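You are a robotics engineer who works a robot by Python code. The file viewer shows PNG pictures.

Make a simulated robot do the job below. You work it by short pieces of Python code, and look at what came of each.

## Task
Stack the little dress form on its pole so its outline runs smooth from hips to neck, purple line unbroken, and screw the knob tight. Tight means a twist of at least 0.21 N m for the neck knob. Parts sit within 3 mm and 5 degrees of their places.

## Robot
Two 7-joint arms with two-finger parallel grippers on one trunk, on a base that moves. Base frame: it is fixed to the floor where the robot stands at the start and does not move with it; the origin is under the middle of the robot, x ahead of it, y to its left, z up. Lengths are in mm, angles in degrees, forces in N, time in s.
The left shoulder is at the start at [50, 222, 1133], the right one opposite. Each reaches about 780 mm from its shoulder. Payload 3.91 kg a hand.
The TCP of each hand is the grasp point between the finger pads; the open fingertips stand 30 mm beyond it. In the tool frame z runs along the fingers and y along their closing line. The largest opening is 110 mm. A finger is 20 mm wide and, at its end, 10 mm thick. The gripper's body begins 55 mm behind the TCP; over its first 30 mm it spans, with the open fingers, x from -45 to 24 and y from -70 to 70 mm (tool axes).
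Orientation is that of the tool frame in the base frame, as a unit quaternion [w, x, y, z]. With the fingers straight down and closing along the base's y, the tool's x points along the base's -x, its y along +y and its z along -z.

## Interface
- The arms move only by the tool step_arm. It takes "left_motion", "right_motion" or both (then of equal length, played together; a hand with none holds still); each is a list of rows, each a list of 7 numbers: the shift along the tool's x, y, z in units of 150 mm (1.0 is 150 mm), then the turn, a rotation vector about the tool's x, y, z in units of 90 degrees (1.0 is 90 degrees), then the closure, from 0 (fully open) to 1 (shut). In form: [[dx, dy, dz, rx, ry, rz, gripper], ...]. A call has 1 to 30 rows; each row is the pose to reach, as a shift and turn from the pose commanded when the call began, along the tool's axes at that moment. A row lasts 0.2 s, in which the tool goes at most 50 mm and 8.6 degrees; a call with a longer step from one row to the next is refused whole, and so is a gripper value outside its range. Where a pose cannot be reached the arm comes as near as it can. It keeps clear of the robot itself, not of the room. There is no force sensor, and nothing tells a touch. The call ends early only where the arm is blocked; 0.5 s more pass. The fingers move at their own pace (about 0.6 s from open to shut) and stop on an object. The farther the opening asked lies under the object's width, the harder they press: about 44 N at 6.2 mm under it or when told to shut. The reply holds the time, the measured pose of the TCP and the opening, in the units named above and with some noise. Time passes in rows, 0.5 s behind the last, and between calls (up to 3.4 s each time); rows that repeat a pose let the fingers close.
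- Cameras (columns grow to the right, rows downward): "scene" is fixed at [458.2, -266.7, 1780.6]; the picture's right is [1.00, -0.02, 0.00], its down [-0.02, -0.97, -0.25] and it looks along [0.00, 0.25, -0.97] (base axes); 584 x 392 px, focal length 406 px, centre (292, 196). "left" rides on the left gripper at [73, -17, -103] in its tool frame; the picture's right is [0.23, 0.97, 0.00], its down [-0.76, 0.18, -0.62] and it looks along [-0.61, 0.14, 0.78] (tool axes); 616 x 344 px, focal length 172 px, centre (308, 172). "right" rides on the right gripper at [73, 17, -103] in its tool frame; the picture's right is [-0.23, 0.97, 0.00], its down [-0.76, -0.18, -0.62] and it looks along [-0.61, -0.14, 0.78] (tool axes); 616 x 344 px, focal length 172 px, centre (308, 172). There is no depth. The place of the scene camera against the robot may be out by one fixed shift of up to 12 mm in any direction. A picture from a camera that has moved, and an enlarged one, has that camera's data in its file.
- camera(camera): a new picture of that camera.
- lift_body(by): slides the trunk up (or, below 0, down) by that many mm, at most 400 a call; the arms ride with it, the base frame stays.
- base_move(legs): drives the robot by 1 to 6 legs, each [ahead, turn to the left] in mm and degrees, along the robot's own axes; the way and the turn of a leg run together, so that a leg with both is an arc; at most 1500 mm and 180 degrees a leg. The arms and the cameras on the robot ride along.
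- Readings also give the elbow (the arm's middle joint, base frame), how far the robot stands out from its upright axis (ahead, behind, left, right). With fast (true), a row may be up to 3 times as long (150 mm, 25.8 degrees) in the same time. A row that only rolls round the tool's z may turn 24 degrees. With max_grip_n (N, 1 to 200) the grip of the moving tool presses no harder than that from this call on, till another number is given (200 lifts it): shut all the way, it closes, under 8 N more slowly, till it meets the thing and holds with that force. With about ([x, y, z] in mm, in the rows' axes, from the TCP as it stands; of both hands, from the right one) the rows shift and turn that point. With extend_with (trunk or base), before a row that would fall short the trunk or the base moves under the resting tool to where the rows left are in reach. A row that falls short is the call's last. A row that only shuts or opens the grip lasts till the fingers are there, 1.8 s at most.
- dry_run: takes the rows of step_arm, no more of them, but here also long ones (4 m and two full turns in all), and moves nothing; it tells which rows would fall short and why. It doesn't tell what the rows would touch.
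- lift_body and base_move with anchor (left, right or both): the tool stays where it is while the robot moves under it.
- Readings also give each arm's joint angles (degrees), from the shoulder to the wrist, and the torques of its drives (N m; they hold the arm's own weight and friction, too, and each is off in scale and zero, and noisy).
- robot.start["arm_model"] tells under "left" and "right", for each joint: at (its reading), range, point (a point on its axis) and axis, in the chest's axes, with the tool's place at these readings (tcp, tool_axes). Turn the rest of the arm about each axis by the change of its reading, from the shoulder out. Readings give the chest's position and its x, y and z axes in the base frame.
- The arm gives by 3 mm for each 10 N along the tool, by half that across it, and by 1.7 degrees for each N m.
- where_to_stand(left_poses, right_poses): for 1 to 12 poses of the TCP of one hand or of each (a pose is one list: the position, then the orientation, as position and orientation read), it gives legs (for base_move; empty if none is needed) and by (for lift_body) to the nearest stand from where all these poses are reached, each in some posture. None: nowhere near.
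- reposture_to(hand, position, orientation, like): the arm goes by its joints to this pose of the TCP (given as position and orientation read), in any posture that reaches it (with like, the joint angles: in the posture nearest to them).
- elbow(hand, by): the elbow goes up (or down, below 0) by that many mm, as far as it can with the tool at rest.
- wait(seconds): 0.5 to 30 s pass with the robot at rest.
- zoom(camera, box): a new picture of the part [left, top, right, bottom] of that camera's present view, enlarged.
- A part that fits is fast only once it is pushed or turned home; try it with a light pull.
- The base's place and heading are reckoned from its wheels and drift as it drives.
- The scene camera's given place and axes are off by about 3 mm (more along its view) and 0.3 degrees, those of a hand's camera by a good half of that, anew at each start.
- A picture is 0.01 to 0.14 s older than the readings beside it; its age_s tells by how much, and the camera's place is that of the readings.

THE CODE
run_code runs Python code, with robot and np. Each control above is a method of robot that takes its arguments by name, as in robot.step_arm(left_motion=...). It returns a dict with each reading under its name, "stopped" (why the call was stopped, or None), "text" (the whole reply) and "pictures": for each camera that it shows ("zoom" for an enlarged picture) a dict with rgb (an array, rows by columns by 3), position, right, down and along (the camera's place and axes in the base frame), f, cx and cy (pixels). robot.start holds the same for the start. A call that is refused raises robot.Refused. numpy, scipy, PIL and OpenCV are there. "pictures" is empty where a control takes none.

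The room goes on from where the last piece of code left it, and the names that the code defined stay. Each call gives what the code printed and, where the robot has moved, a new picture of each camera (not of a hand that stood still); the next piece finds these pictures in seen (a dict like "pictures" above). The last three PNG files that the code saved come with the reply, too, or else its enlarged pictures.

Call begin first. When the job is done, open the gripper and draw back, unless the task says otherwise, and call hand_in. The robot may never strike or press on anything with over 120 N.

Request:
begin()

```text
The code runs in /workdir/runs/start0.
clock: 0.0
left_position: [486.4, 192.7, 1167.2]
left_orientation: [0.0, -0.001, 1.0, 0.001]
left_width: 109.9
left_joint angles: [111.9, 32.7, -81.0, 74.4, -76.7, 114.6, -133.9]
left_joint torques: [12.7, -1.09, 4.95, -0.73, 0.04, -0.18, -0.13]
left_elbow: [292.3, 369.3, 1232.8]
right_position: [239.9, -143.9, 1165.7]
right_orientation: [0.0, 0.0, 1.0, -0.001]
right_width: 110.1
right_joint angles: [108.6, 38.8, -55.5, 125.7, -47.6, 115.2, -78.6]
right_joint torques: [8.07, -0.5, 3.55, -2.46, 0.0, 0.05, 0.04]
right_elbow: [276.9, -395.4, 1221.5]
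trunk travel left (down, up): [-375.0, 107.0]
robot x, y, heading: [-1.3, -0.3, 0.1]
stands out: [534.0, 293.0, 434.0, 466.0]
chest position: [-0.7, -0.3, 1133.2]
chest axes: [[1.0, 0.0, 0.0], [0.0, 1.0, 0.0], [0.0, 0.0, 1.0]]
at 0 s; pictures: scene, right, left
```

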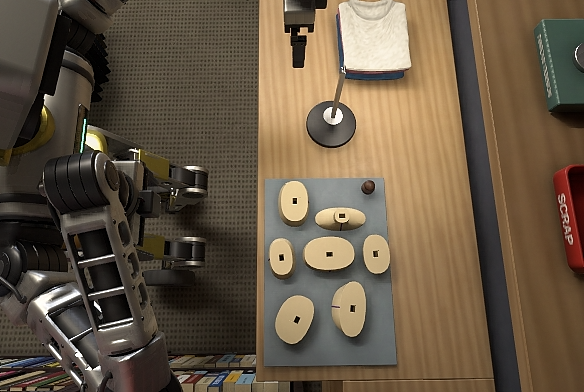

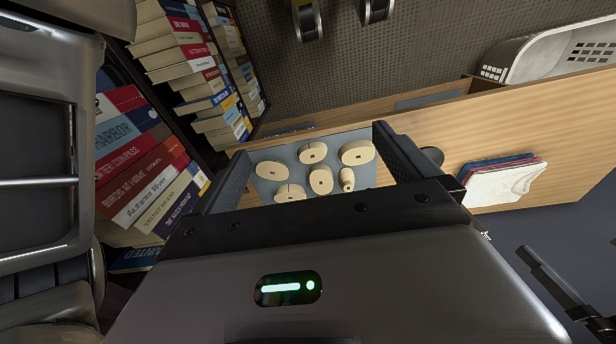

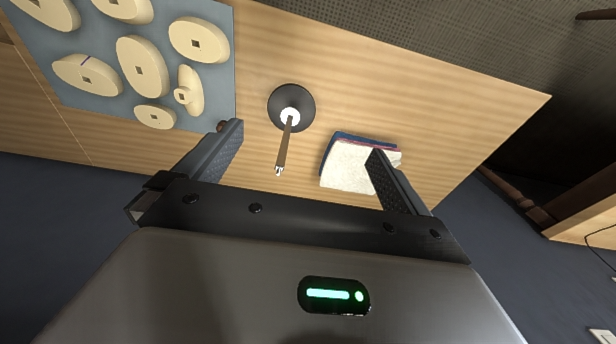

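```python
print(robot.start.keys())
print(robot.start['arm_model'])
for k,v in robot.start['pictures'].items():
    print(k,{a:b for a,b in v.items() if a!='rgb'})
r=robot.zoom(camera='scene',box=[255,170,405,275])
print(r['text'])
r=robot.zoom(camera='scene',box=[255,265,405,370])
r=robot.zoom(camera='scene',box=[270,50,420,155])
```

```text
dict_keys(['stopped', 'text', 'clock', 'left_position', 'left_orientation', 'left_width', 'left_joint angles', 'left_joint torques', 'left_elbow', 'right_position', 'right_orientation', 'right_width', 'right_joint angles', 'right_joint torques', 'right_elbow', 'trunk travel left (down, up)', 'robot x, y, heading', 'stands out', 'chest position', 'chest axes', 'pictures', 'arm_model'])
{'left': {'at': [111.91, 32.73, -80.99, 74.36, -76.72, 114.58, -133.93], 'range': [[-66.0, 170.0], [-23.0, 147.0], [-147.0, 147.0], [2.0, 144.0], [-164.0, 164.0], [-115.0, 115.0], [-172.0, 172.0]], 'point': [[50.0, 157.8, 0.0], [50.0, 222.2, 0.0], [119.7, 270.5, 28.0], [291.0, 366.5, 100.3], [361.9, 321.1, 142.9], [485.5, 193.0, 224.4], [485.5, 193.0, 169.4]], 'axis': [[0.0, -1.0, 0.0], [-0.3731, 0.0, 0.9278], [-0.7805, -0.5407, -0.3139], [0.4471, -0.1318, -0.8847], [-0.6312, 0.6544, -0.4164], [0.7196, 0.6944, 0.0005], [-0.0007, 0.0, 1.0]], 'slides': [False, False, False, False, False, False, False], 'tcp': [485.6, 193.0, 34.4], 'tool_axes': [[-1.0, -0.0009, -0.0007], [-0.0009, 1.0, 0.0], [0.0007, 0.0, -1.0]]}, 'right': {'at': [108.59, 38.81, -55.5, 125.66, -47.55, 115.16, -78.56], 'range': [[-66.0, 170.0], [-23.0, 147.0], [-147.0, 147.0], [2.0, 144.0], [-164.0, 164.0], [-115.0, 115.0], [-172.0, 172.0]], 'point': [[50.0, -157.8, 0.0], [50.0, -222.2, 0.0], [115.9, -278.2, 22.2], [276.0, -395.9, 88.0], [275.0, -316.9, 139.4], [239.9, -143.1, 222.6], [239.9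, -143.1, 167.6]], 'axis': [[0.0, -1.0, 0.0], [0.3188, 0.0, -0.9478], [0.7385, -0.6268, 0.2484], [-0.5992, -0.4414, 0.6679], [-0.1795, 0.8871, 0.4252], [-0.9801, -0.1984, 0.0], [0.0, 0.0, -1.0]], 'slides': [False, False, False, False, False, False, False], 'tcp': [239.9, -143.1, 32.6], 'tool_axes': [[-1.0, -0.0001, 0.0], [-0.0001, 1.0, 0.0], [0.0, 0.0, -1.0]]}}
scene {'position': array([ 458.2, -266.7, 1780.6]), 'right': array([ 0.9998, -0.0176,  0.    ]), 'down': array([-0.017 , -0.9675, -0.2524]), 'along': array([ 0.0044,  0.2524, -0.9676]), 'f': 405.9, 'cx': 292.0, 'cy': 196.0, 'age_s': 0.043}
right {'position': array([ 166.8, -125.8, 1270.2]), 'right': array([2.278e-01, 9.737e-01, 2.000e-04]), 'down': array([ 0.7613, -0.1782,  0.6236]), 'along': array([ 0.6072, -0.1419, -0.7818]), 'f': 172.5, 'cx': 308.0, 'cy': 172.0, 'age_s': 0.048}
left {'position': array([ 414.7,  176.1, 1271.4]), 'right': array([-0.229 ,  0.9734, -0.0018]), 'down': array([0.7608, 0.1802, 0.6235]), 'along': array([ 0.6073,  0.1414, -0.7818]), 'f': 172.5, 'cx': 308.0, 'cy': 172.0, 'age_s': 0.037}
3.73 times; it has an f, cx and cy of its own
at 0 s; pictures: 002_zoom.png, 003_zoom.png, 004_zoom.png
```

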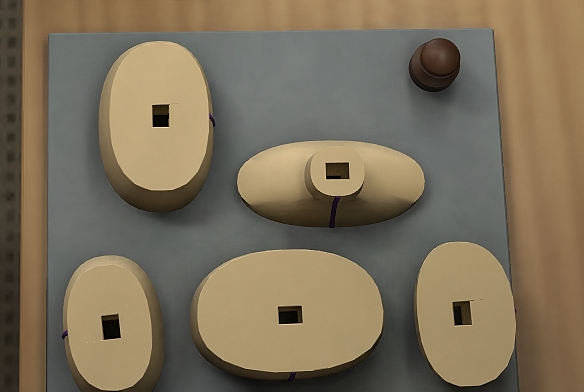

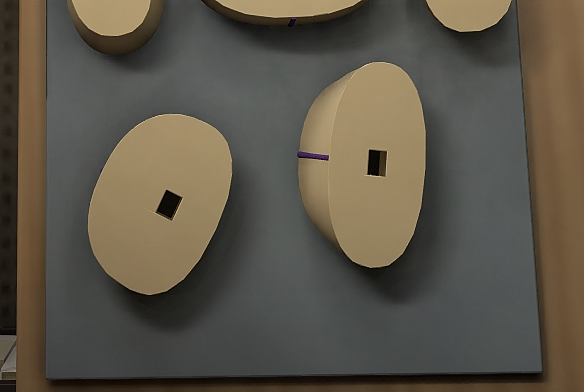

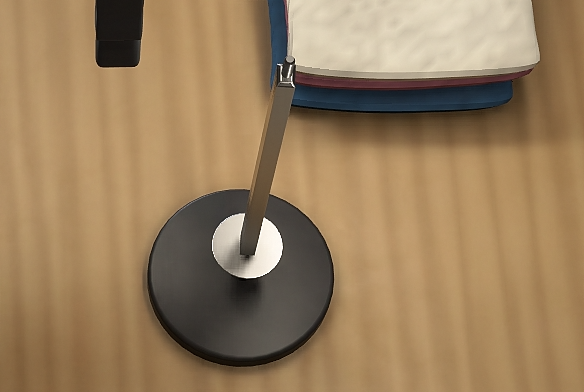

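```python
import numpy as np, cv2, pickle
from PIL import Image
from scipy.spatial.transform import Rotation as Rot
np.set_printoptions(precision=2,suppress=True,linewidth=160)
def ray(p,u,v):
    d=p['along']+p['right']*(u-p['cx'])/p['f']+p['down']*(v-p['cy'])/p['f']
    return np.array(p['position'],float),d/np.linalg.norm(d)
def onz(p,u,v,z):
    o,d=ray(p,u,v); return o+d*(z-o[2])/d[2]
def proj(p,X):
    X=np.asarray(X,float)-p['position']
    z=X@p['along']
    return np.stack([p['cx']+p['f']*(X@p['right'])/z,p['cy']+p['f']*(X@p['down'])/z],-1)
def tri(obs):
    A=np.zeros((3,3));b=np.zeros(3)
    for p,u,v in obs:
        o,d=ray(p,u,v);M=np.eye(3)-np.outer(d,d);A+=M;b+=M@o
    X=np.linalg.solve(A,b)
    return X,[np.round(proj(p,X)-[u,v],1) for p,u,v in obs]
def zoom(cam,box):
    r=robot.zoom(camera=cam,box=[float(b) for b in box]); return r['pictures']['zoom']
def save(img,name,s=1):
    if isinstance(img,dict): img=img['rgb']
    if s!=1: img=cv2.resize(np.ascontiguousarray(img),None,fx=s,fy=s,interpolation=cv2.INTER_CUBIC)
    Image.fromarray(img).save(name)
Z={}
Z['s_pole']=zoom('scene',[295,55,392,120])
Z['l_pole']=zoom('left',[230,120,333,178])
Z['l_base']=zoom('left',[240,80,343,138])
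for k in Z: print(k,{a:b for a,b in Z[k].items() if a!='rgb'},Z[k]['rgb'].shape)
```

```text
s_pole {'position': array([ 458.2, -266.7, 1780.6]), 'right': array([ 1.  , -0.02,  0.  ]), 'down': array([-0.02, -0.97, -0.25]), 'along': array([ 0.  ,  0.25, -0.97]), 'f': 2443.8, 'cx': -18.1, 'cy': 849.2, 'age_s': 0.043} (392, 584, 3)
l_pole {'position': array([ 414.7,  176.1, 1271.4]), 'right': array([-0.23,  0.97, -0.  ]), 'down': array([0.76, 0.18, 0.62]), 'along': array([ 0.61,  0.14, -0.78]), 'f': 1022.8, 'cx': 465.2, 'cy': 308.4, 'age_s': 0.037} (344, 616, 3)
l_base {'position': array([ 414.7,  176.1, 1271.4]), 'right': array([-0.23,  0.97, -0.  ]), 'down': array([0.76, 0.18, 0.62]), 'along': array([ 0.61,  0.14, -0.78]), 'f': 1022.8, 'cx': 405.9, 'cy': 545.7, 'age_s': 0.037} (344, 616, 3)
at 0 s; pictures: 005_zoom.png, 006_zoom.png, 007_zoom.png
```

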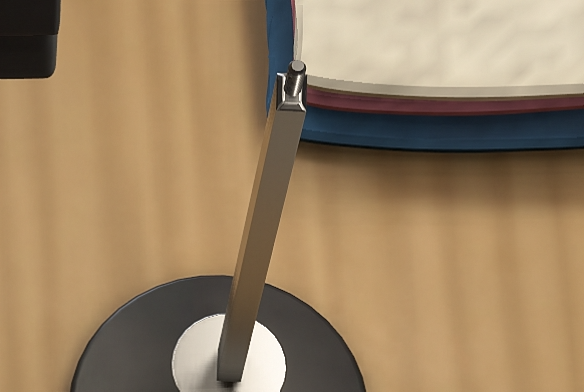

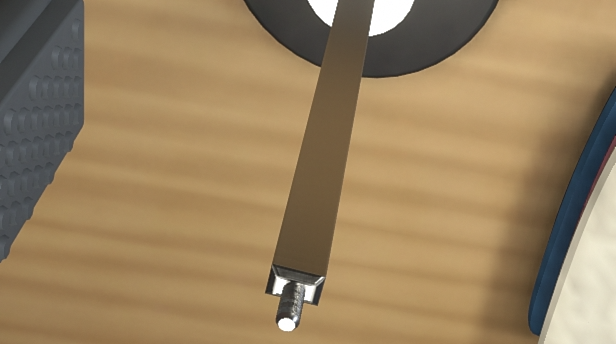

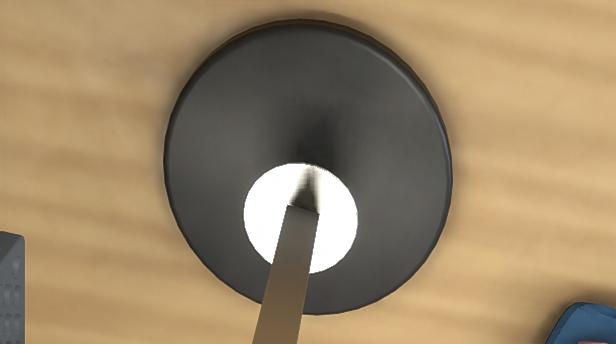

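```python
S=robot.start['pictures']
print(tri([(Z['s_pole'],297,66),(Z['l_pole'],287,324)]))
print(tri([(Z['s_pole'],229,366),(Z['l_base'],301,218)]))
Z['l_m1']=zoom('left',[130,0,250,67])
Z['l_m2']=zoom('left',[130,65,250,132])
Z['l_m3']=zoom('left',[40,40,160,107])
```

```text
(array([ 566.75,  169.49, 1091.87]), [array([ 2.1, -3.2]), array([-2.5, -4.3])])
(array([567.06, 168.61, 879.54]), [array([ 4.6, -3.4]), array([-1.7, -5.9])])
at 0 s; pictures: 008_zoom.png, 009_zoom.png, 010_zoom.png
```

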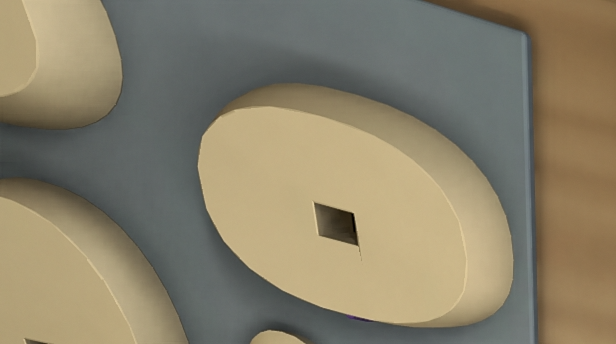

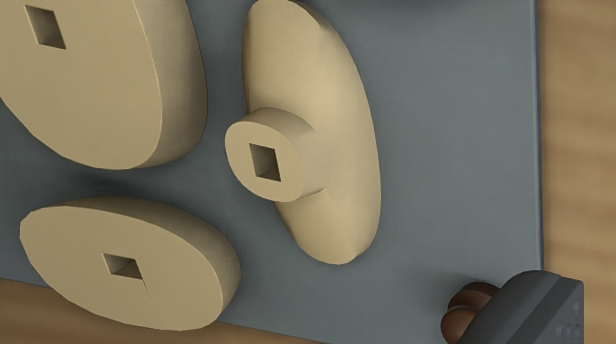

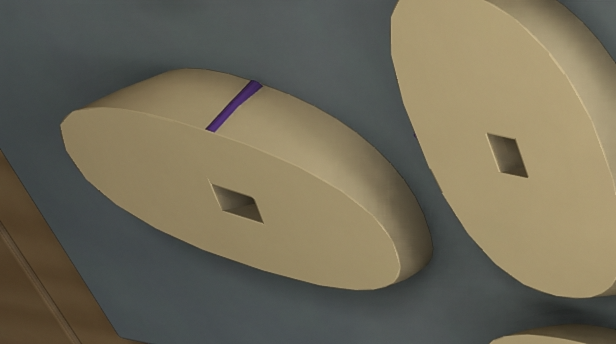

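```python
Z['s_a']=zoom('scene',[255,170,405,275]); 
Z['s_b']=zoom('scene',[255,265,405,370]);
sa,sb=Z['s_a'],Z['s_b']
print('A',tri([(sa,161,116),(Z['l_m1'],336,223)]))
print('neck',tri([(sa,337.5,171),(Z['l_m2'],264,162)]))
print('C',tri([(sa,290,315),(Z['l_m2'],45,27)]))
print('C',tri([(sa,290,315),(Z['l_m3'],507,155)]))
print('D',tri([(sa,462,313),(Z['l_m2'],123,266)]))
print('bust',tri([(sb,377,163),(Z['l_m3'],237,203)]))
print('mat',tri([(sa,49,33),(Z['l_m1'],527,35)]))
for n,(p,u,v) in dict(A=(sa,161,116),neck=(sa,337.5,171),B=(sa,110,327),C=(sa,290,315),D=(sa,462,313),E=(sb,169,205),F=(sb,377,163),knob=(sa,440,55)).items():
    print(n,onz(p,u,v,840))
```

```text
A (array([473.78, -36.04, 852.25]), [array([ 7.4, -1.7]), array([ -4.2, -15.8])])
neck (array([580.88, -75.67, 865.96]), [array([ 6.2, -2.6]), array([ -4.3, -10.4])])
C (array([ 550.27, -161.96,  850.59]), [array([ 7.6, -2.3]), array([ -6.5, -13.8])])
C (array([ 550.23, -161.97,  850.52]), [array([ 7.5, -2.3]), array([ -6.4, -13.7])])
D (array([ 654.67, -162.25,  850.43]), [array([ 6.1, -2.8]), array([-4.5, -8.8])])
bust (array([ 597.05, -282.25,  849.11]), [array([ 7.8, -2.4]), array([ -8.1, -13.1])])
mat (array([402.25,  27.76, 824.94]), [array([ 8.4, -0.7]), array([ -2., -21.])])
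A [469.23 -33.95 840.  ]
neck [580.31 -71.8  840.  ]
B [ 435.16 -167.5   840.  ]
C [ 546.51 -162.08  840.  ]
D [ 652.92 -162.72  840.  ]
E [ 468.72 -305.57  840.  ]
F [ 593.61 -283.71  840.  ]
knob [650.26   3.47 840.  ]
at 0 s; pictures: 011_zoom.png, 012_zoom.png
```

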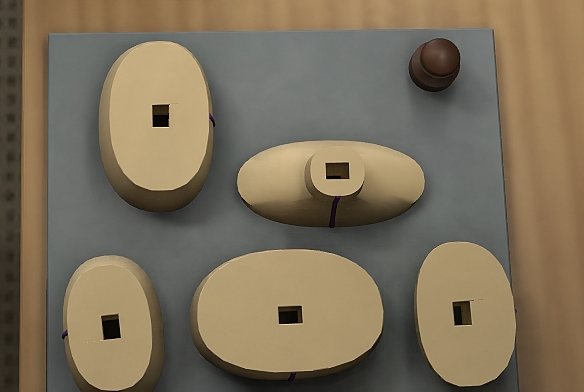

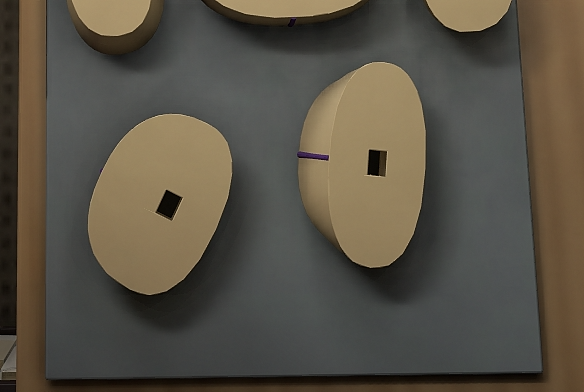

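```python
def q2R(q): return Rot.from_quat([q[1],q[2],q[3],q[0]]).as_matrix()
def R2q(R):
    q=Rot.from_matrix(R).as_quat(); return [float(q[3]),float(q[0]),float(q[1]),float(q[2])]
def Rz(a): return Rot.from_euler('z',a,degrees=True).as_matrix()
def Ry(a): return Rot.from_euler('y',a,degrees=True).as_matrix()
def Rx(a): return Rot.from_euler('x',a,degrees=True).as_matrix()
RD=np.diag([-1.,1,-1])
last=robot.start
CMD={h:[np.array(last[h+'_position'],float),q2R(last[h+'_orientation']),0.0] for h in('left','right')}
def meas(h,r=None):
    r=r or last
    return np.array(r[h+'_position'],float),q2R(r[h+'_orientation'])
def upd(r):
    global last
    last=r; return r
def sync(h,n=1):
    p,R=meas(h); CMD[h][0]=p; CMD[h][1]=R
def mkrows(h,wps,step=40.,astep=8.0,hold=0):
    p0,R0,g0=CMD[h]; rows=[]; p,R,g=p0,R0,g0; poses=[]
    for (p1,R1,g1) in wps:
        p1=p if p1 is None else np.array(p1,float); R1=R if R1 is None else R1; g1=g if g1 is None else g1
        rv=Rot.from_matrix(R.T@R1).as_rotvec()
        n=max(1,int(np.ceil(max(np.linalg.norm(p1-p)/step,np.degrees(np.linalg.norm(rv))/astep)-1e-9)))
        for i in range(1,n+1):
            poses.append((p+(p1-p)*i/n,R@Rot.from_rotvec(rv*i/n).as_matrix(),g1))
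        p,R,g=p1,R1,g1
    poses+= [poses[-1]]*hold
    return poses
def torows(h,poses):
    p0,R0,_=CMD[h]
    return [[float(x) for x in list(R0.T@(p-p0)/150)+list(np.degrees(Rot.from_matrix(R0.T@R).as_rotvec())/90)+[g]] for p,R,g in poses]
def path(h,wps,step=40.,astep=8.0,hold=0,quiet=False,**kw):
    poses=mkrows(h,wps,step,astep,hold)
    for i in range(0,len(poses),18):
        ch=poses[i:i+18]
        r=upd(robot.step_arm(**{h+'_motion':torows(h,ch)},**kw))
        CMD[h]=[ch[-1][0].copy(),ch[-1][1].copy(),ch[-1][2]]
        if r['stopped']:
            print('STOPPED',r['stopped']); print(r['text']); sync(h); raise RuntimeError('stopped')
    if not quiet: rep(h)
    return r
def rep(h):
    p,R=meas(h)
    print(h,'pos',p,'err',p-CMD[h][0],'rot err',np.degrees(Rot.from_matrix(R@CMD[h][1].T).as_rotvec()),'w',last[h+'_width'],'q',last[h+'_joint angles'],'t',last['clock'])
def move(h,p=None,R=None,g=None,**kw): return path(h,[(p,R,g)],**kw)
def dry(h,wps):
    poses=mkrows(h,wps,step=100,astep=20)
    return robot.dry_run(**{h+'_motion':torows(h,poses)})['text']
AM=robot.start['arm_model']
def fk(h,q,full=False):
    m=AM[h]; T=np.eye(4); pts=[]
    for i in range(7):
        a=np.array(m['axis'][i]);a=a/np.linalg.norm(a);P=np.array(m['point'][i])
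        pts.append(T[:3,:3]@P+T[:3,3])
        Ri=Rot.from_rotvec(a*np.radians(q[i]-m['at'][i])).as_matrix()
        Ti=np.eye(4);Ti[:3,:3]=Ri;Ti[:3,3]=P-Ri@P
        T=T@Ti
    p=T[:3,:3]@np.array(m['tcp'])+T[:3,3]; R=T[:3,:3]@np.array(m['tool_axes']).T
    return (p,R,np.array(pts)) if full else (p,R)
from scipy.optimize import least_squares
def ik(h,p,R,q0=None,chest=None,w=0.02):
    m=AM[h]; lo,hi=np.array(m['range']).T
    if chest is None: chest=(np.array(last['chest position']),np.array(last['chest axes']).T)
    pc=chest[1].T@(np.array(p)-chest[0]); Rc=chest[1].T@R
    q0=np.clip(np.array(last[h+'_joint angles'] if q0 is None else q0,float),lo+1,hi-1)
    def f(q):
        a,B=fk(h,q); return np.r_[a-pc,np.degrees(Rot.from_matrix(B@Rc.T).as_rotvec())*3,w*(q-q0)]
    s=least_squares(f,q0,bounds=(lo,hi))
    return s.x,np.linalg.norm(s.fun[:6])
print(dry('right',[([470,-160,1080],RD,0)]))
print(dry('left',[([470,120,1180],RD,0)]))
```

```text
every row is in reach
every row is in reach
at 0 s; pictures: scene
```

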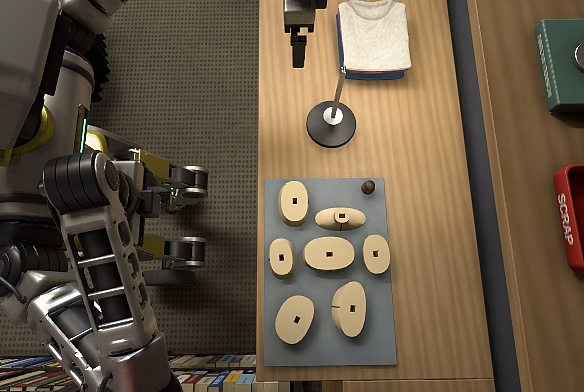

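```python
CMD['right'][1]=RD.copy(); CMD['left'][1]=RD.copy()
r=move('right',[470,-160,1100],RD,0)
print(r['text'])
```

```text
right pos [ 469.3 -161.9 1100.7] err [-0.7 -1.9  0.7] rot err [-0.11  0.23  0.  ] w 110.1 q [110.3, 34.8, -89.4, 86.6, -73.7, 103.2, -126.2] t 1.7
clock: 1.7
left_position: [486.3, 192.7, 1167.3]
left_orientation: [0.001, -0.001, 1.0, 0.001]
left_width: 109.9
left_joint angles: [112.0, 32.7, -81.0, 74.2, -76.7, 114.7, -134.0]
left_joint torques: [12.62, -1.26, 4.93, -0.94, 0.07, -0.15, -0.16]
left_elbow: [290.3, 368.0, 1233.2]
right_position: [469.3, -161.9, 1100.7]
right_orientation: [-0.002, 0.0, 1.0, -0.001]
right_width: 110.1
right_joint angles: [110.3, 34.8, -89.4, 86.6, -73.7, 103.2, -126.2]
right_joint torques: [13.15, -0.15, 5.87, -0.51, -0.09, -0.02, 0.01]
right_elbow: [289.0, -374.4, 1220.5]
right joints allow a turn about the tool's z of: [320.0, -40.0]
trunk travel left (down, up): [-375.0, 107.0]
robot x, y, heading: [-1.3, -0.3, 0.1]
stands out: [533.0, 293.0, 433.0, 438.0]
chest position: [0.8, 0.5, 1131.8]
chest axes: [[1.0, 0.0, 0.0002], [0.0, 1.0, 0.0], [-0.0002, 0.0, 1.0]]
at 2 s; pictures: scene, right
```

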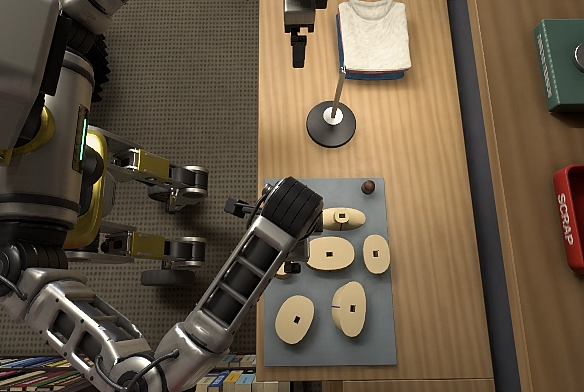

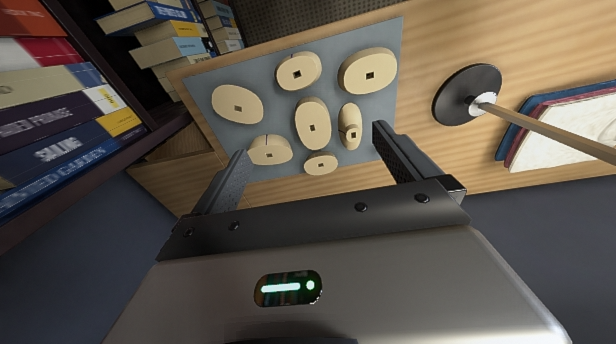

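```python
import time
DIM={'scene':(584,392,405.9,292.,196.),'left':(616,344,172.5,308.,172.),'right':(616,344,172.5,308.,172.)}
def mosaic(cam,box,s=5):
    W,H,f0,cx0,cy0=DIM[cam]
    l,t,r_,b=[float(x) for x in box]
    l=max(l,0);t=max(t,0);r_=min(r_,W);b=min(b,H)
    tw,th=W/s,H/s
    out=np.zeros((int((b-t)*s),int((r_-l)*s),3),np.uint8)
    P=None
    nx=max(1,int(np.ceil((r_-l-tw)/(tw-3)))+1); ny=max(1,int(np.ceil((b-t-th)/(th-3)))+1)
    for y in (np.linspace(t,b-th,ny) if ny>1 else [t]):
        for x in (np.linspace(l,r_-tw,nx) if nx>1 else [l]):
            x=min(max(x,0),W-tw);y=min(max(y,0),H-th)
            z=zoom(cam,[x,y,x+tw,y+th])
            if P is None:
                P={k:(np.array(v,float) if k in('position','right','down','along') else v) for k,v in z.items() if k!='rgb'}
                P['f']=f0*s;P['cx']=(cx0-l)*s;P['cy']=(cy0-t)*s
            k=P['f']/z['f']
            M=np.array([[k,0,P['cx']-k*z['cx']+0.5*k-0.5],[0,k,P['cy']-k*z['cy']+0.5*k-0.5]])
            w=cv2.warpAffine(z['rgb'],M,(out.shape[1],out.shape[0]),flags=cv2.INTER_LINEAR,borderMode=cv2.BORDER_REPLICATE)
            m=cv2.warpAffine(np.full(z['rgb'].shape[:2],255,np.uint8),M,(out.shape[1],out.shape[0]),flags=cv2.INTER_NEAREST)>0
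            out[m]=w[m]
    P['rgb']=out
    if cam!='scene':
        P['tcp']=meas(cam); P['cmd']=(CMD[cam][0].copy(),CMD[cam][1].copy())
    return P
t0=time.time()
V={}
V['r1']=mosaic('right',[200,35,410,185],5)
print(time.time()-t0, {a:b for a,b in V['r1'].items() if a!='rgb'})
save(V['r1'],'a.png')
```

```text
3.506882429122925 {'position': array([ 397.3, -145. , 1203.3]), 'right': array([ 0.23,  0.97, -0.  ]), 'down': array([ 0.76, -0.18,  0.62]), 'along': array([ 0.6 , -0.14, -0.78]), 'f': 862.5, 'cx': 540.0, 'cy': 685.0, 'age_s': 0.047, 'tcp': (array([ 469.3, -161.9, 1100.7]), array([[-1., -0., -0.],
       [ 0.,  1., -0.],
       [ 0., -0., -1.]])), 'cmd': (array([ 470., -160., 1100.]), array([[-1.,  0.,  0.],
       [ 0.,  1.,  0.],
       [ 0.,  0., -1.]]))}
at 2 s; pictures: a.png
```

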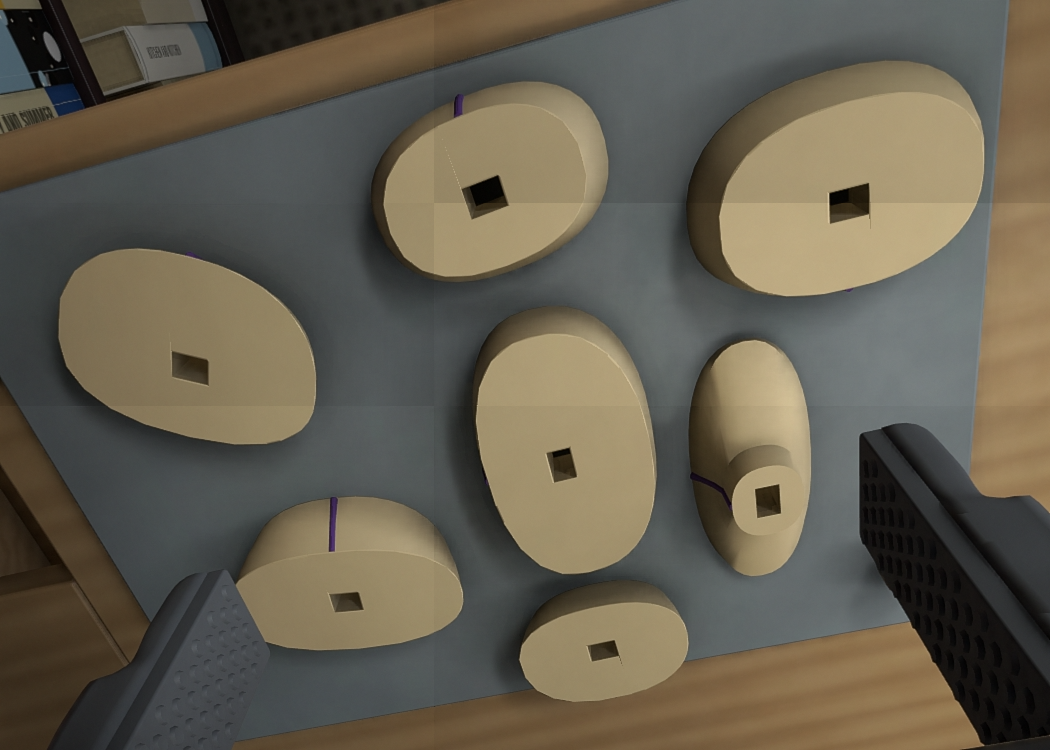

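```python
print(dry('right',[([590,-160,1040],RD,0),([560,-260,1040],RD,0),([560,-60,1040],RD,0)]))
move('right',[590,-160,1040],RD,0); upd(robot.wait(seconds=0.5))
V['r2']=mosaic('right',[130,0,460,170],4)
save(V['r2'],'a.png')
move('right',[530,-260,1020],RD,0); upd(robot.wait(seconds=0.5))
V['r3']=mosaic('right',[180,0,510,170],4)
save(V['r3'],'b.png')
move('right',[520,-60,1020],RD,0); upd(robot.wait(seconds=0.5))
V['r4']=mosaic('right',[110,0,440,170],4)
save(V['r4'],'c.png')
```

```text
every row is in reach
right pos [ 586.8 -160.3 1039.4] err [-3.2 -0.3 -0.6] rot err [0.   0.23 0.  ] w 110.1 q [101.3, 17.4, -92.8, 48.6, -82.2, 97.7, -148.6] t 3.0
right pos [ 531.1 -262.3 1020. ] err [ 1.1 -2.3  0. ] rot err [ 0.23 -0.11  0.  ] w 110.1 q [102.5, 41.7, -95.3, 75.6, -81.8, 95.1, -146.1] t 4.6
right pos [ 519.5  -58.6 1021.1] err [-0.5  1.4  1.1] rot err [-0.11  0.11  0.  ] w 110.1 q [101.7, 15.1, -93.7, 69.5, -79.2, 93.5, -125.6] t 6.7
at 7 s; pictures: scene, right, a.png, b.png, c.png
```

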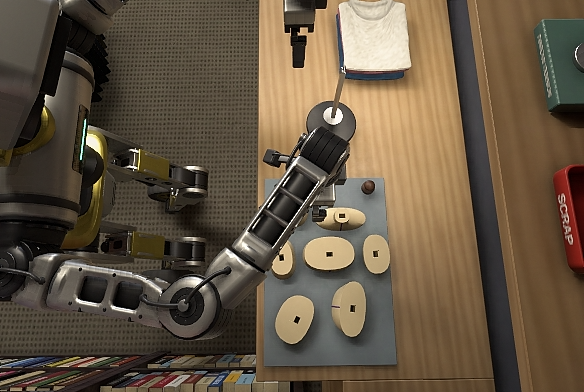

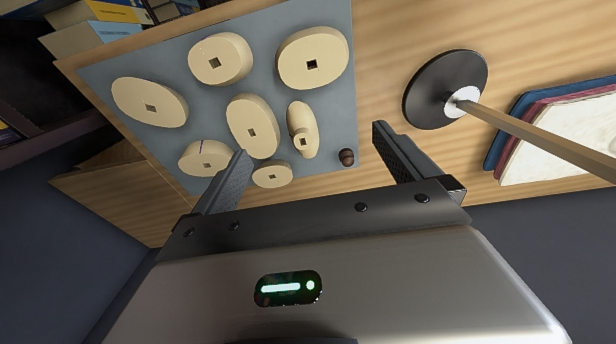

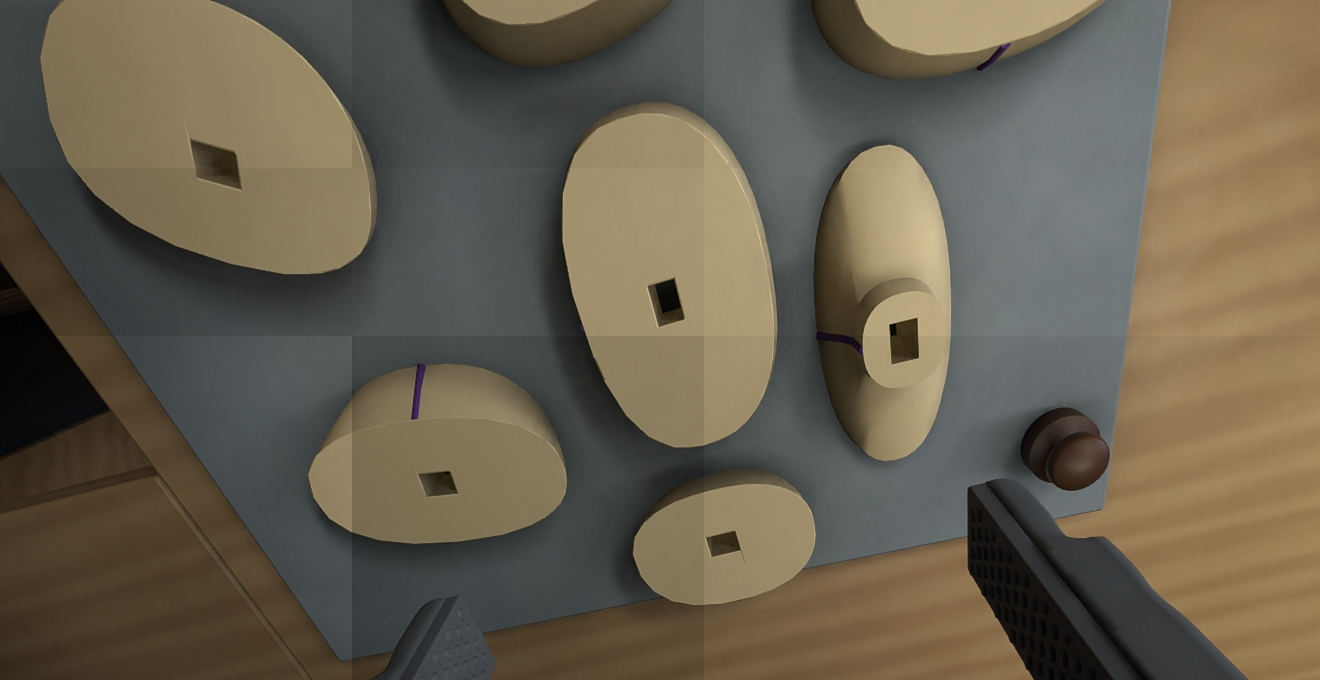

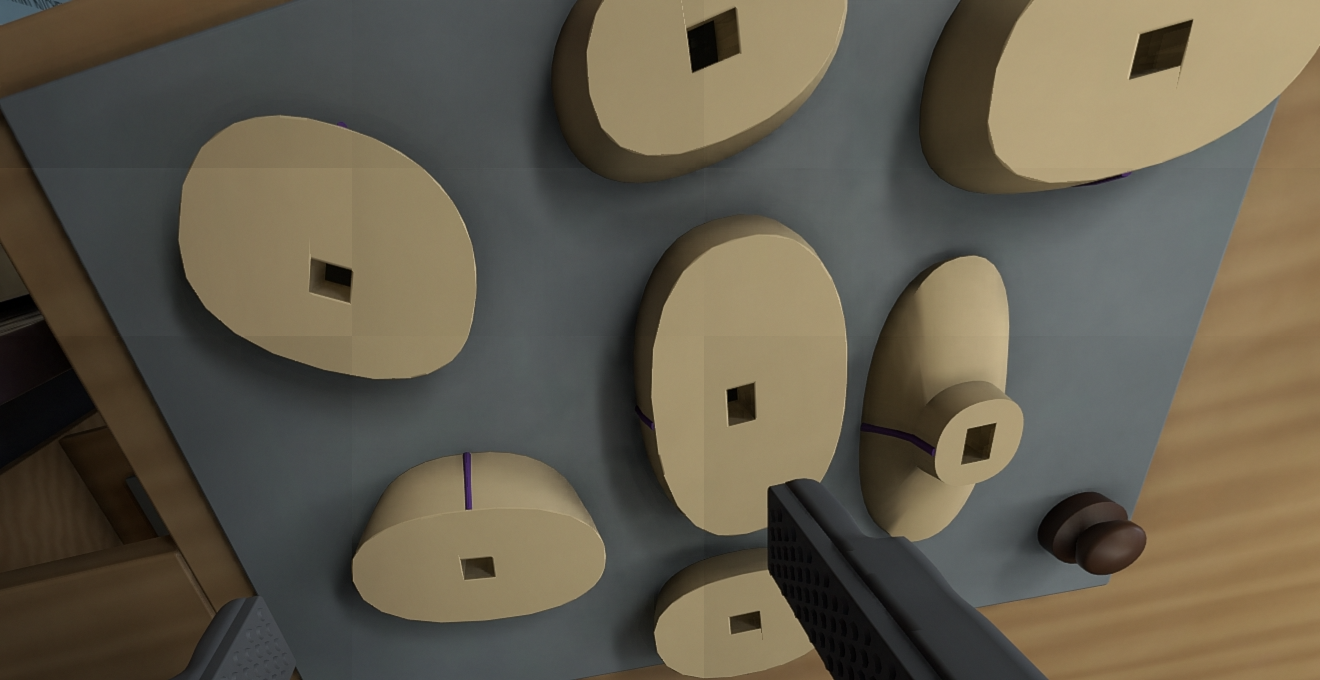

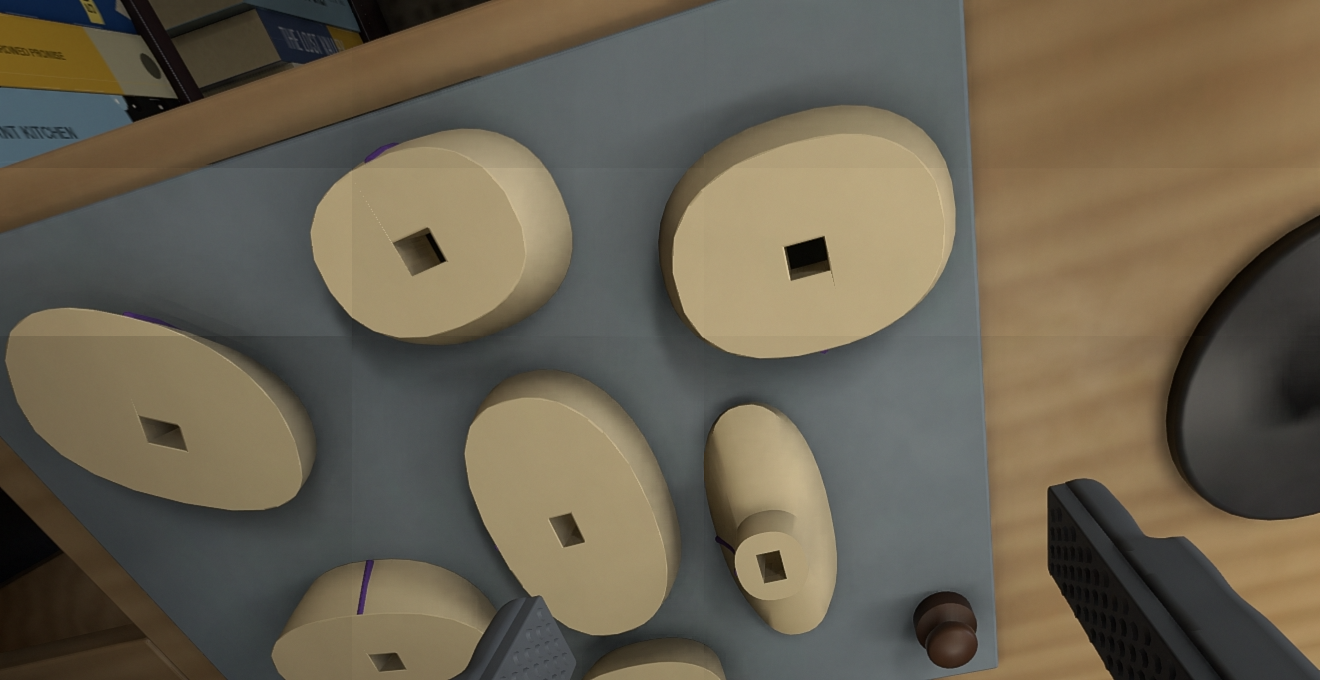

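```python
from scipy.ndimage import map_coordinates, gaussian_filter
def gray(p): return p['rgb'].astype(float).mean(2)
def refquad(p,Q,w=3.5):
    g=gaussian_filter(gray(p),0.6); Q=np.array(Q,float); c=Q.mean(0); L=[]
    for i in range(4):
        a,b=Q[i],Q[(i+1)%4]; t=(b-a)/np.linalg.norm(b-a); n=np.array([t[1],-t[0]])
        if n@((a+b)/2-c)<0: n=-n
        pts=[]
        for s in np.linspace(.15,.85,15):
            o=a+(b-a)*s; d=np.arange(-w,w+.01,.25); P=o+d[:,None]*n
            v=map_coordinates(g,[P[:,1]-.5,P[:,0]-.5],order=1); gr=np.gradient(v)
            k=np.argmax(gr); lo,hi=max(k-4,0),min(k+5,len(d)); ww=np.clip(gr[lo:hi],0,None)**2
            pts.append(o+n*(d[lo:hi]@ww)/(ww.sum()+1e-9))
        pts=np.array(pts); vx,vy,x0,y0=cv2.fitLine(pts.astype(np.float32),cv2.DIST_HUBER,0,.01,.01).ravel()
        L.append(np.cross([x0,y0,1],[x0+vx,y0+vy,1]))
    out=[]
    for i in range(4):
        x=np.cross(L[i-1],L[i]); out.append(x[:2]/x[2])
    return np.array(out)
H={'r1':dict(A=[(829,194),(869,184),(870,215),(830,224)],B=[(461,190),(499,175),(509,204),(473,219)],C=[(546,452),(571,447),(577,478),(553,483)],D=[(587,646),(615,641),(621,656),(592,661)],E=[(171,351),(208,359),(209,385),(173,377)],F=[(329,594),(360,592),(364,610),(333,612)],N=[(755,488),(780,484),(780,513),(757,517)]),
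'r2':dict(C=[(647,285),(676,277),(685,319),(657,326)],D=[(705,537),(736,531),(742,552),(711,558)],E=[(190,138),(237,152),(242,190),(195,176)],F=[(417,473),(452,470),(459,493),(425,497)],N=[(889,324),(918,317),(919,358),(891,364)]),
'r3':dict(A=[(1138,35),(1193,19),(1184,65),(1129,80)],B=[(686,27),(737,7),(741,53),(692,73)],C=[(726,388),(755,382),(756,420),(728,426)],D=[(729,616),(760,611),(761,628),(731,633)],E=[(310,257),(353,268),(351,304),(309,292)],F=[(460,559),(493,556),(496,577),(464,580)],N=[(967,428),(997,422),(990,459),(961,465)]),
'r4':dict(A=[(783,247),(825,236),(832,271),(790,281)],B=[(393,242),(431,227),(447,261),(411,276)],C=[(549,517),(573,512),(585,543),(561,548)],E=[(138,414),(180,425),(188,451),(148,440)],F=[(368,655),(398,653),(407,669),(377,671)],N=[(756,554),(780,550),(787,580),(764,584)])}
HQ={v:{k:refquad(V[v],q) for k,q in d.items()} for v,d in H.items()}
for k in 'ABCDEFN':
    Xs=[]
    for j in range(4):
        X,res=tri([(V[v],*HQ[v][k][j]) for v in HQ if k in HQ[v]]); Xs.append(X)
    Xs=np.array(Xs); print(k,Xs.mean(0),'sides',[round(np.linalg.norm(Xs[i]-Xs[(i+1)%4]),2) for i in range(4)],res)
for v in V: print(v,V[v]['position'],V[v]['tcp'][0],V[v]['cmd'][0],repr(V[v]['along'].tolist()))
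```

```text
A [481.48 -44.67 835.73] sides [np.float64(14.65), np.float64(10.64), np.float64(14.72), np.float64(10.64)] [array([ 1.8, -0.8]), array([-1., -2.]), array([-0.6,  2.5])]
B [ 448.26 -178.27  836.1 ] sides [np.float64(14.66), np.float64(10.64), np.float64(14.87), np.float64(10.67)] [array([ 0.6, -0.8]), array([-0.7, -2.2]), array([0.6, 2.5])]
C [ 559.87 -172.74  835.36] sides [np.float64(10.89), np.float64(14.69), np.float64(10.78), np.float64(14.79)] [array([0.8, 0.6]), array([-0.7, -2. ]), array([-1.2, -0.7]), array([0.9, 1.6])]
D [ 666.26 -173.38  836.3 ] sides [np.float64(14.47), np.float64(10.49), np.float64(14.83), np.float64(11.12)] [array([0.8, 1.2]), array([-0.3, -0.8]), array([-0.7, -0.4])]
E [ 481.84 -316.69  835.42] sides [np.float64(14.66), np.float64(10.74), np.float64(14.92), np.float64(11.18)] [array([0.2, 0.6]), array([-2.3, -2.6]), array([-1.1, -1. ]), array([3., 2.])]
F [ 606.96 -294.42  835.99] sides [np.float64(14.84), np.float64(10.64), np.float64(14.78), np.float64(10.89)] [array([0.6, 0.9]), array([-1. , -1.5]), array([-0.9, -0.7]), array([1.1, 1.1])]
N [591.57 -85.08 849.22] sides [np.float64(10.6), np.float64(14.59), np.float64(10.6), np.float64(14.6)] [array([1.3, 0.8]), array([-0. , -1.9]), array([-1.9, -0.7]), array([0.1, 1.5])]
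r1 [ 397.3 -145.  1203.3] [ 469.3 -161.9 1100.7] [ 470. -160. 1100.] [0.6042, -0.1419, -0.7841]
r2 [ 515.  -143.7 1142.1] [ 586.9 -160.4 1039.6] [ 590. -160. 1040.] [0.6077, -0.1415, -0.7815]
r3 [ 457.3 -243.7 1123.4] [ 531.2 -262.1 1019.8] [ 530. -260. 1020.] [0.608, -0.1395, -0.7816]
r4 [ 446.8  -41.9 1124.6] [ 519.9  -58.8 1021.3] [ 520.  -60. 1020.] [0.6064, -0.1415, -0.7824]
at 7 s; pictures: none, as the robot has not moved
```

```python
def rect(p,c,ang,z,size=(170,130),s=3):
    # image x along slice long axis; image down = direction ang (deg, base)
    dn=np.array([np.cos(np.radians(ang)),np.sin(np.radians(ang)),0]); rt=np.cross([0,0,1],dn)
    u,v=np.meshgrid((np.arange(size[0]*s)+.5)/s-size[0]/2,(np.arange(size[1]*s)+.5)/s-size[1]/2)
    X=np.array([c[0],c[1],z])+u[...,None]*rt+v[...,None]*dn
    uv=proj(p,X).astype(np.float32)-.5
    return cv2.remap(p['rgb'],uv[...,0],uv[...,1],cv2.INTER_CUBIC)
SL={}
guess=dict(A=0,B=180,C=-90,D=0,E=160,F=180,N=-90)
for k in 'ABCDEFN':
    Xs=np.array([tri([(V[v],*HQ[v][k][j]) for v in HQ if k in HQ[v]])[0] for j in range(4)])
    e1=(Xs[1]-Xs[0]+Xs[2]-Xs[3])/2; e2=(Xs[2]-Xs[1]+Xs[3]-Xs[0])/2
    if np.linalg.norm(e1)<np.linalg.norm(e2): e1,e2=e2,e1
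    a1=np.degrees(np.arctan2(e1[1],e1[0]))+90; a2=np.degrees(np.arctan2(e2[1],e2[0]))
    w=lambda a:(a-guess[k]+90)%180-90+guess[k]
    SL[k]=dict(c=Xs.mean(0),ang=(w(a1)*2+w(a2))/3); print(k,SL[k],w(a1),w(a2))
print('mat corners',tri([(V['r2'],1103,509),(V['r3'],1108,584),(V['r4'],997,667)]))
ims=[]
for k in 'ABCDEFN':
    im=rect(V['r1'],SL[k]['c'],SL[k]['ang'],SL[k]['c'][2],s=2.5 and 3,size=(150,110)).copy()
    for x in range(-70,71,10): cv2.line(im,(225+3*x,160),(225+3*x,170),(255,0,0),1)
    for y in range(-50,51,10): cv2.line(im,(220,165+3*y),(230,165+3*y),(255,0,0),1)
    cv2.putText(im,k,(5,25),0,1,(255,255,255),2); ims.append(im)
ims+=[ims[0]*0]*2
save(np.vstack([np.hstack(ims[i*3:i*3+3]) for i in range(3)]),'a.png')
```

```text
A {'c': array([481.48, -44.67, 835.73]), 'ang': np.float64(-0.0016148033760382912)} -0.07791722080389718 0.1509900314796795
B {'c': array([ 448.26, -178.27,  836.1 ]), 'ang': np.float64(185.59001255416942)} 185.40728661070543 185.95546444109735
C {'c': array([ 559.87, -172.74,  835.36]), 'ang': np.float64(-88.87828960028912)} -88.87477801984642 -88.88531276117453
D {'c': array([ 666.26, -173.38,  836.3 ]), 'ang': np.float64(2.4003018551888857)} 2.1669127912389285 2.8670799830888
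E {'c': array([ 481.84, -316.69,  835.42]), 'ang': np.float64(152.64529569057467)} 152.20654478194922 153.52279750782557
F {'c': array([ 606.96, -294.42,  835.99]), 'ang': np.float64(172.78772514210155)} 172.24113612606936 173.880903174166
N {'c': array([591.57, -85.08, 849.22]), 'ang': np.float64(-90.34664202076631)} -90.36088563438176 -90.31815479353543
mat corners (array([705.56,  18.79, 807.42]), [array([ 1.2, -1.3]), array([-1.7, -0.6]), array([0.2, 1.8])])
at 7 s; pictures: a.png
```

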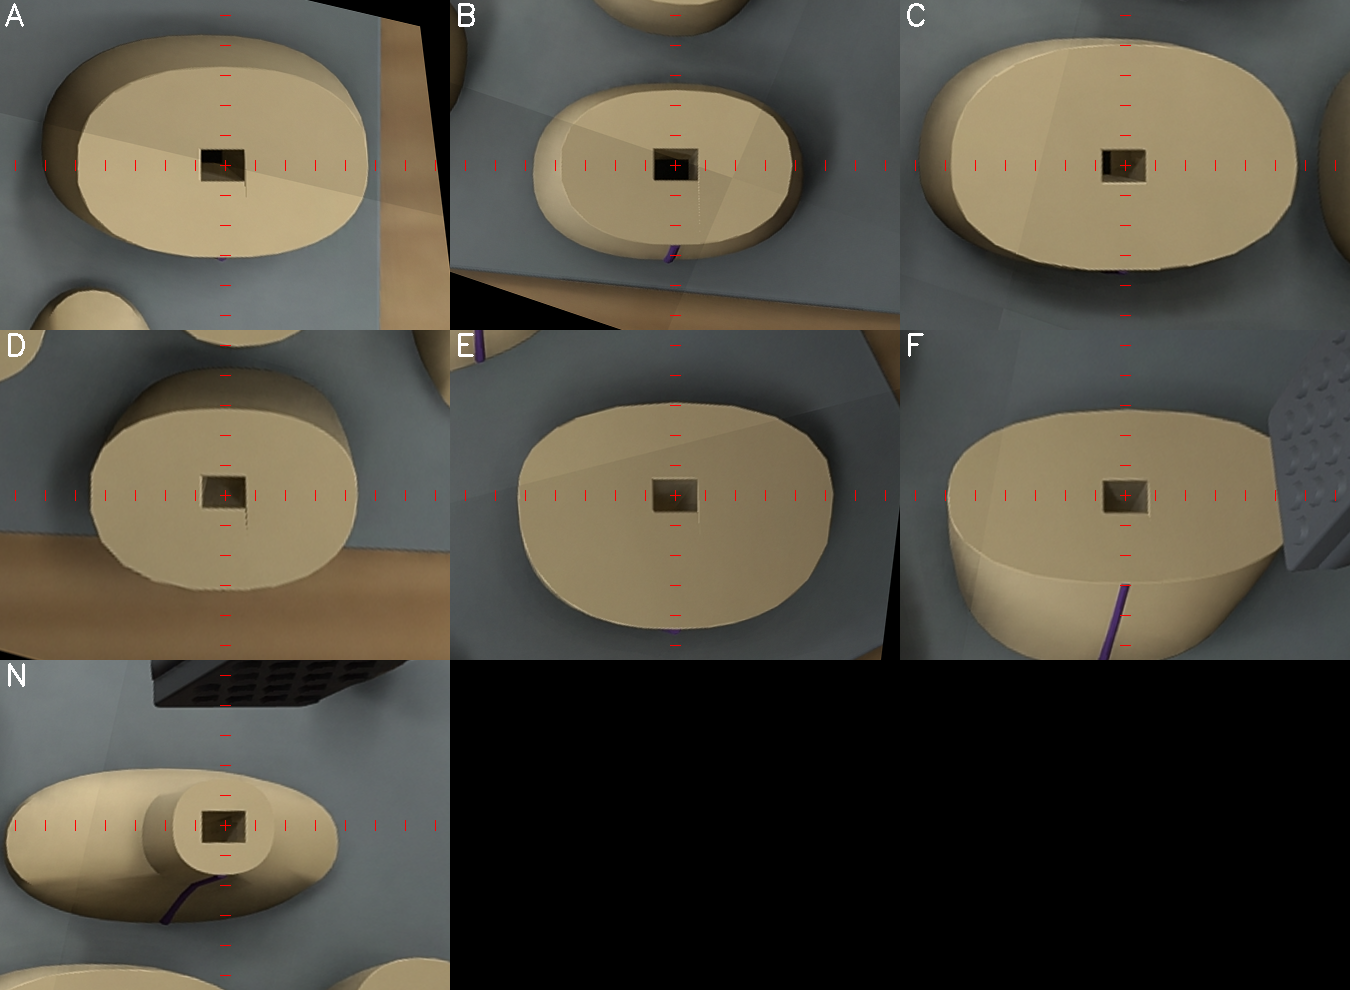

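```python
V['l0']=mosaic('left',[0,0,616,344],2)
save(V['l0'],'a.png')
V['r4w']=mosaic('right',[0,0,616,344],2)
save(V['r4w'],'b.png')
z=mosaic('scene',[230,90,400,260],5); save(z,'c.png')
print(last['text'])
```

```text
clock: 7.2
left_position: [486.4, 192.6, 1167.2]
left_orientation: [0.0, -0.001, 1.0, 0.001]
left_width: 109.9
left_joint angles: [112.0, 32.6, -81.0, 74.1, -76.7, 114.7, -134.0]
left_joint torques: [12.66, -0.83, 4.95, -0.7, 0.04, -0.15, -0.14]
left_elbow: [290.3, 368.0, 1233.2]
right_position: [519.9, -58.8, 1021.3]
right_orientation: [0.0, 0.0, 1.0, 0.0]
right_width: 110.1
right_joint angles: [101.7, 15.2, -93.7, 69.5, -79.3, 93.4, -125.7]
right_joint torques: [14.42, 1.03, 5.48, -0.28, 0.0, 0.07, 0.05]
right_elbow: [336.9, -281.0, 1190.7]
trunk travel left (down, up): [-375.0, 107.0]
robot x, y, heading: [-1.3, -0.3, 0.1]
stands out: [568.0, 293.0, 433.0, 345.0]
chest position: [-0.1, 0.6, 1132.9]
chest axes: [[1.0, 0.0, 0.0], [0.0, 1.0, 0.0], [0.0, 0.0, 1.0]]
at 7 s; pictures: a.png, b.png, c.png
```

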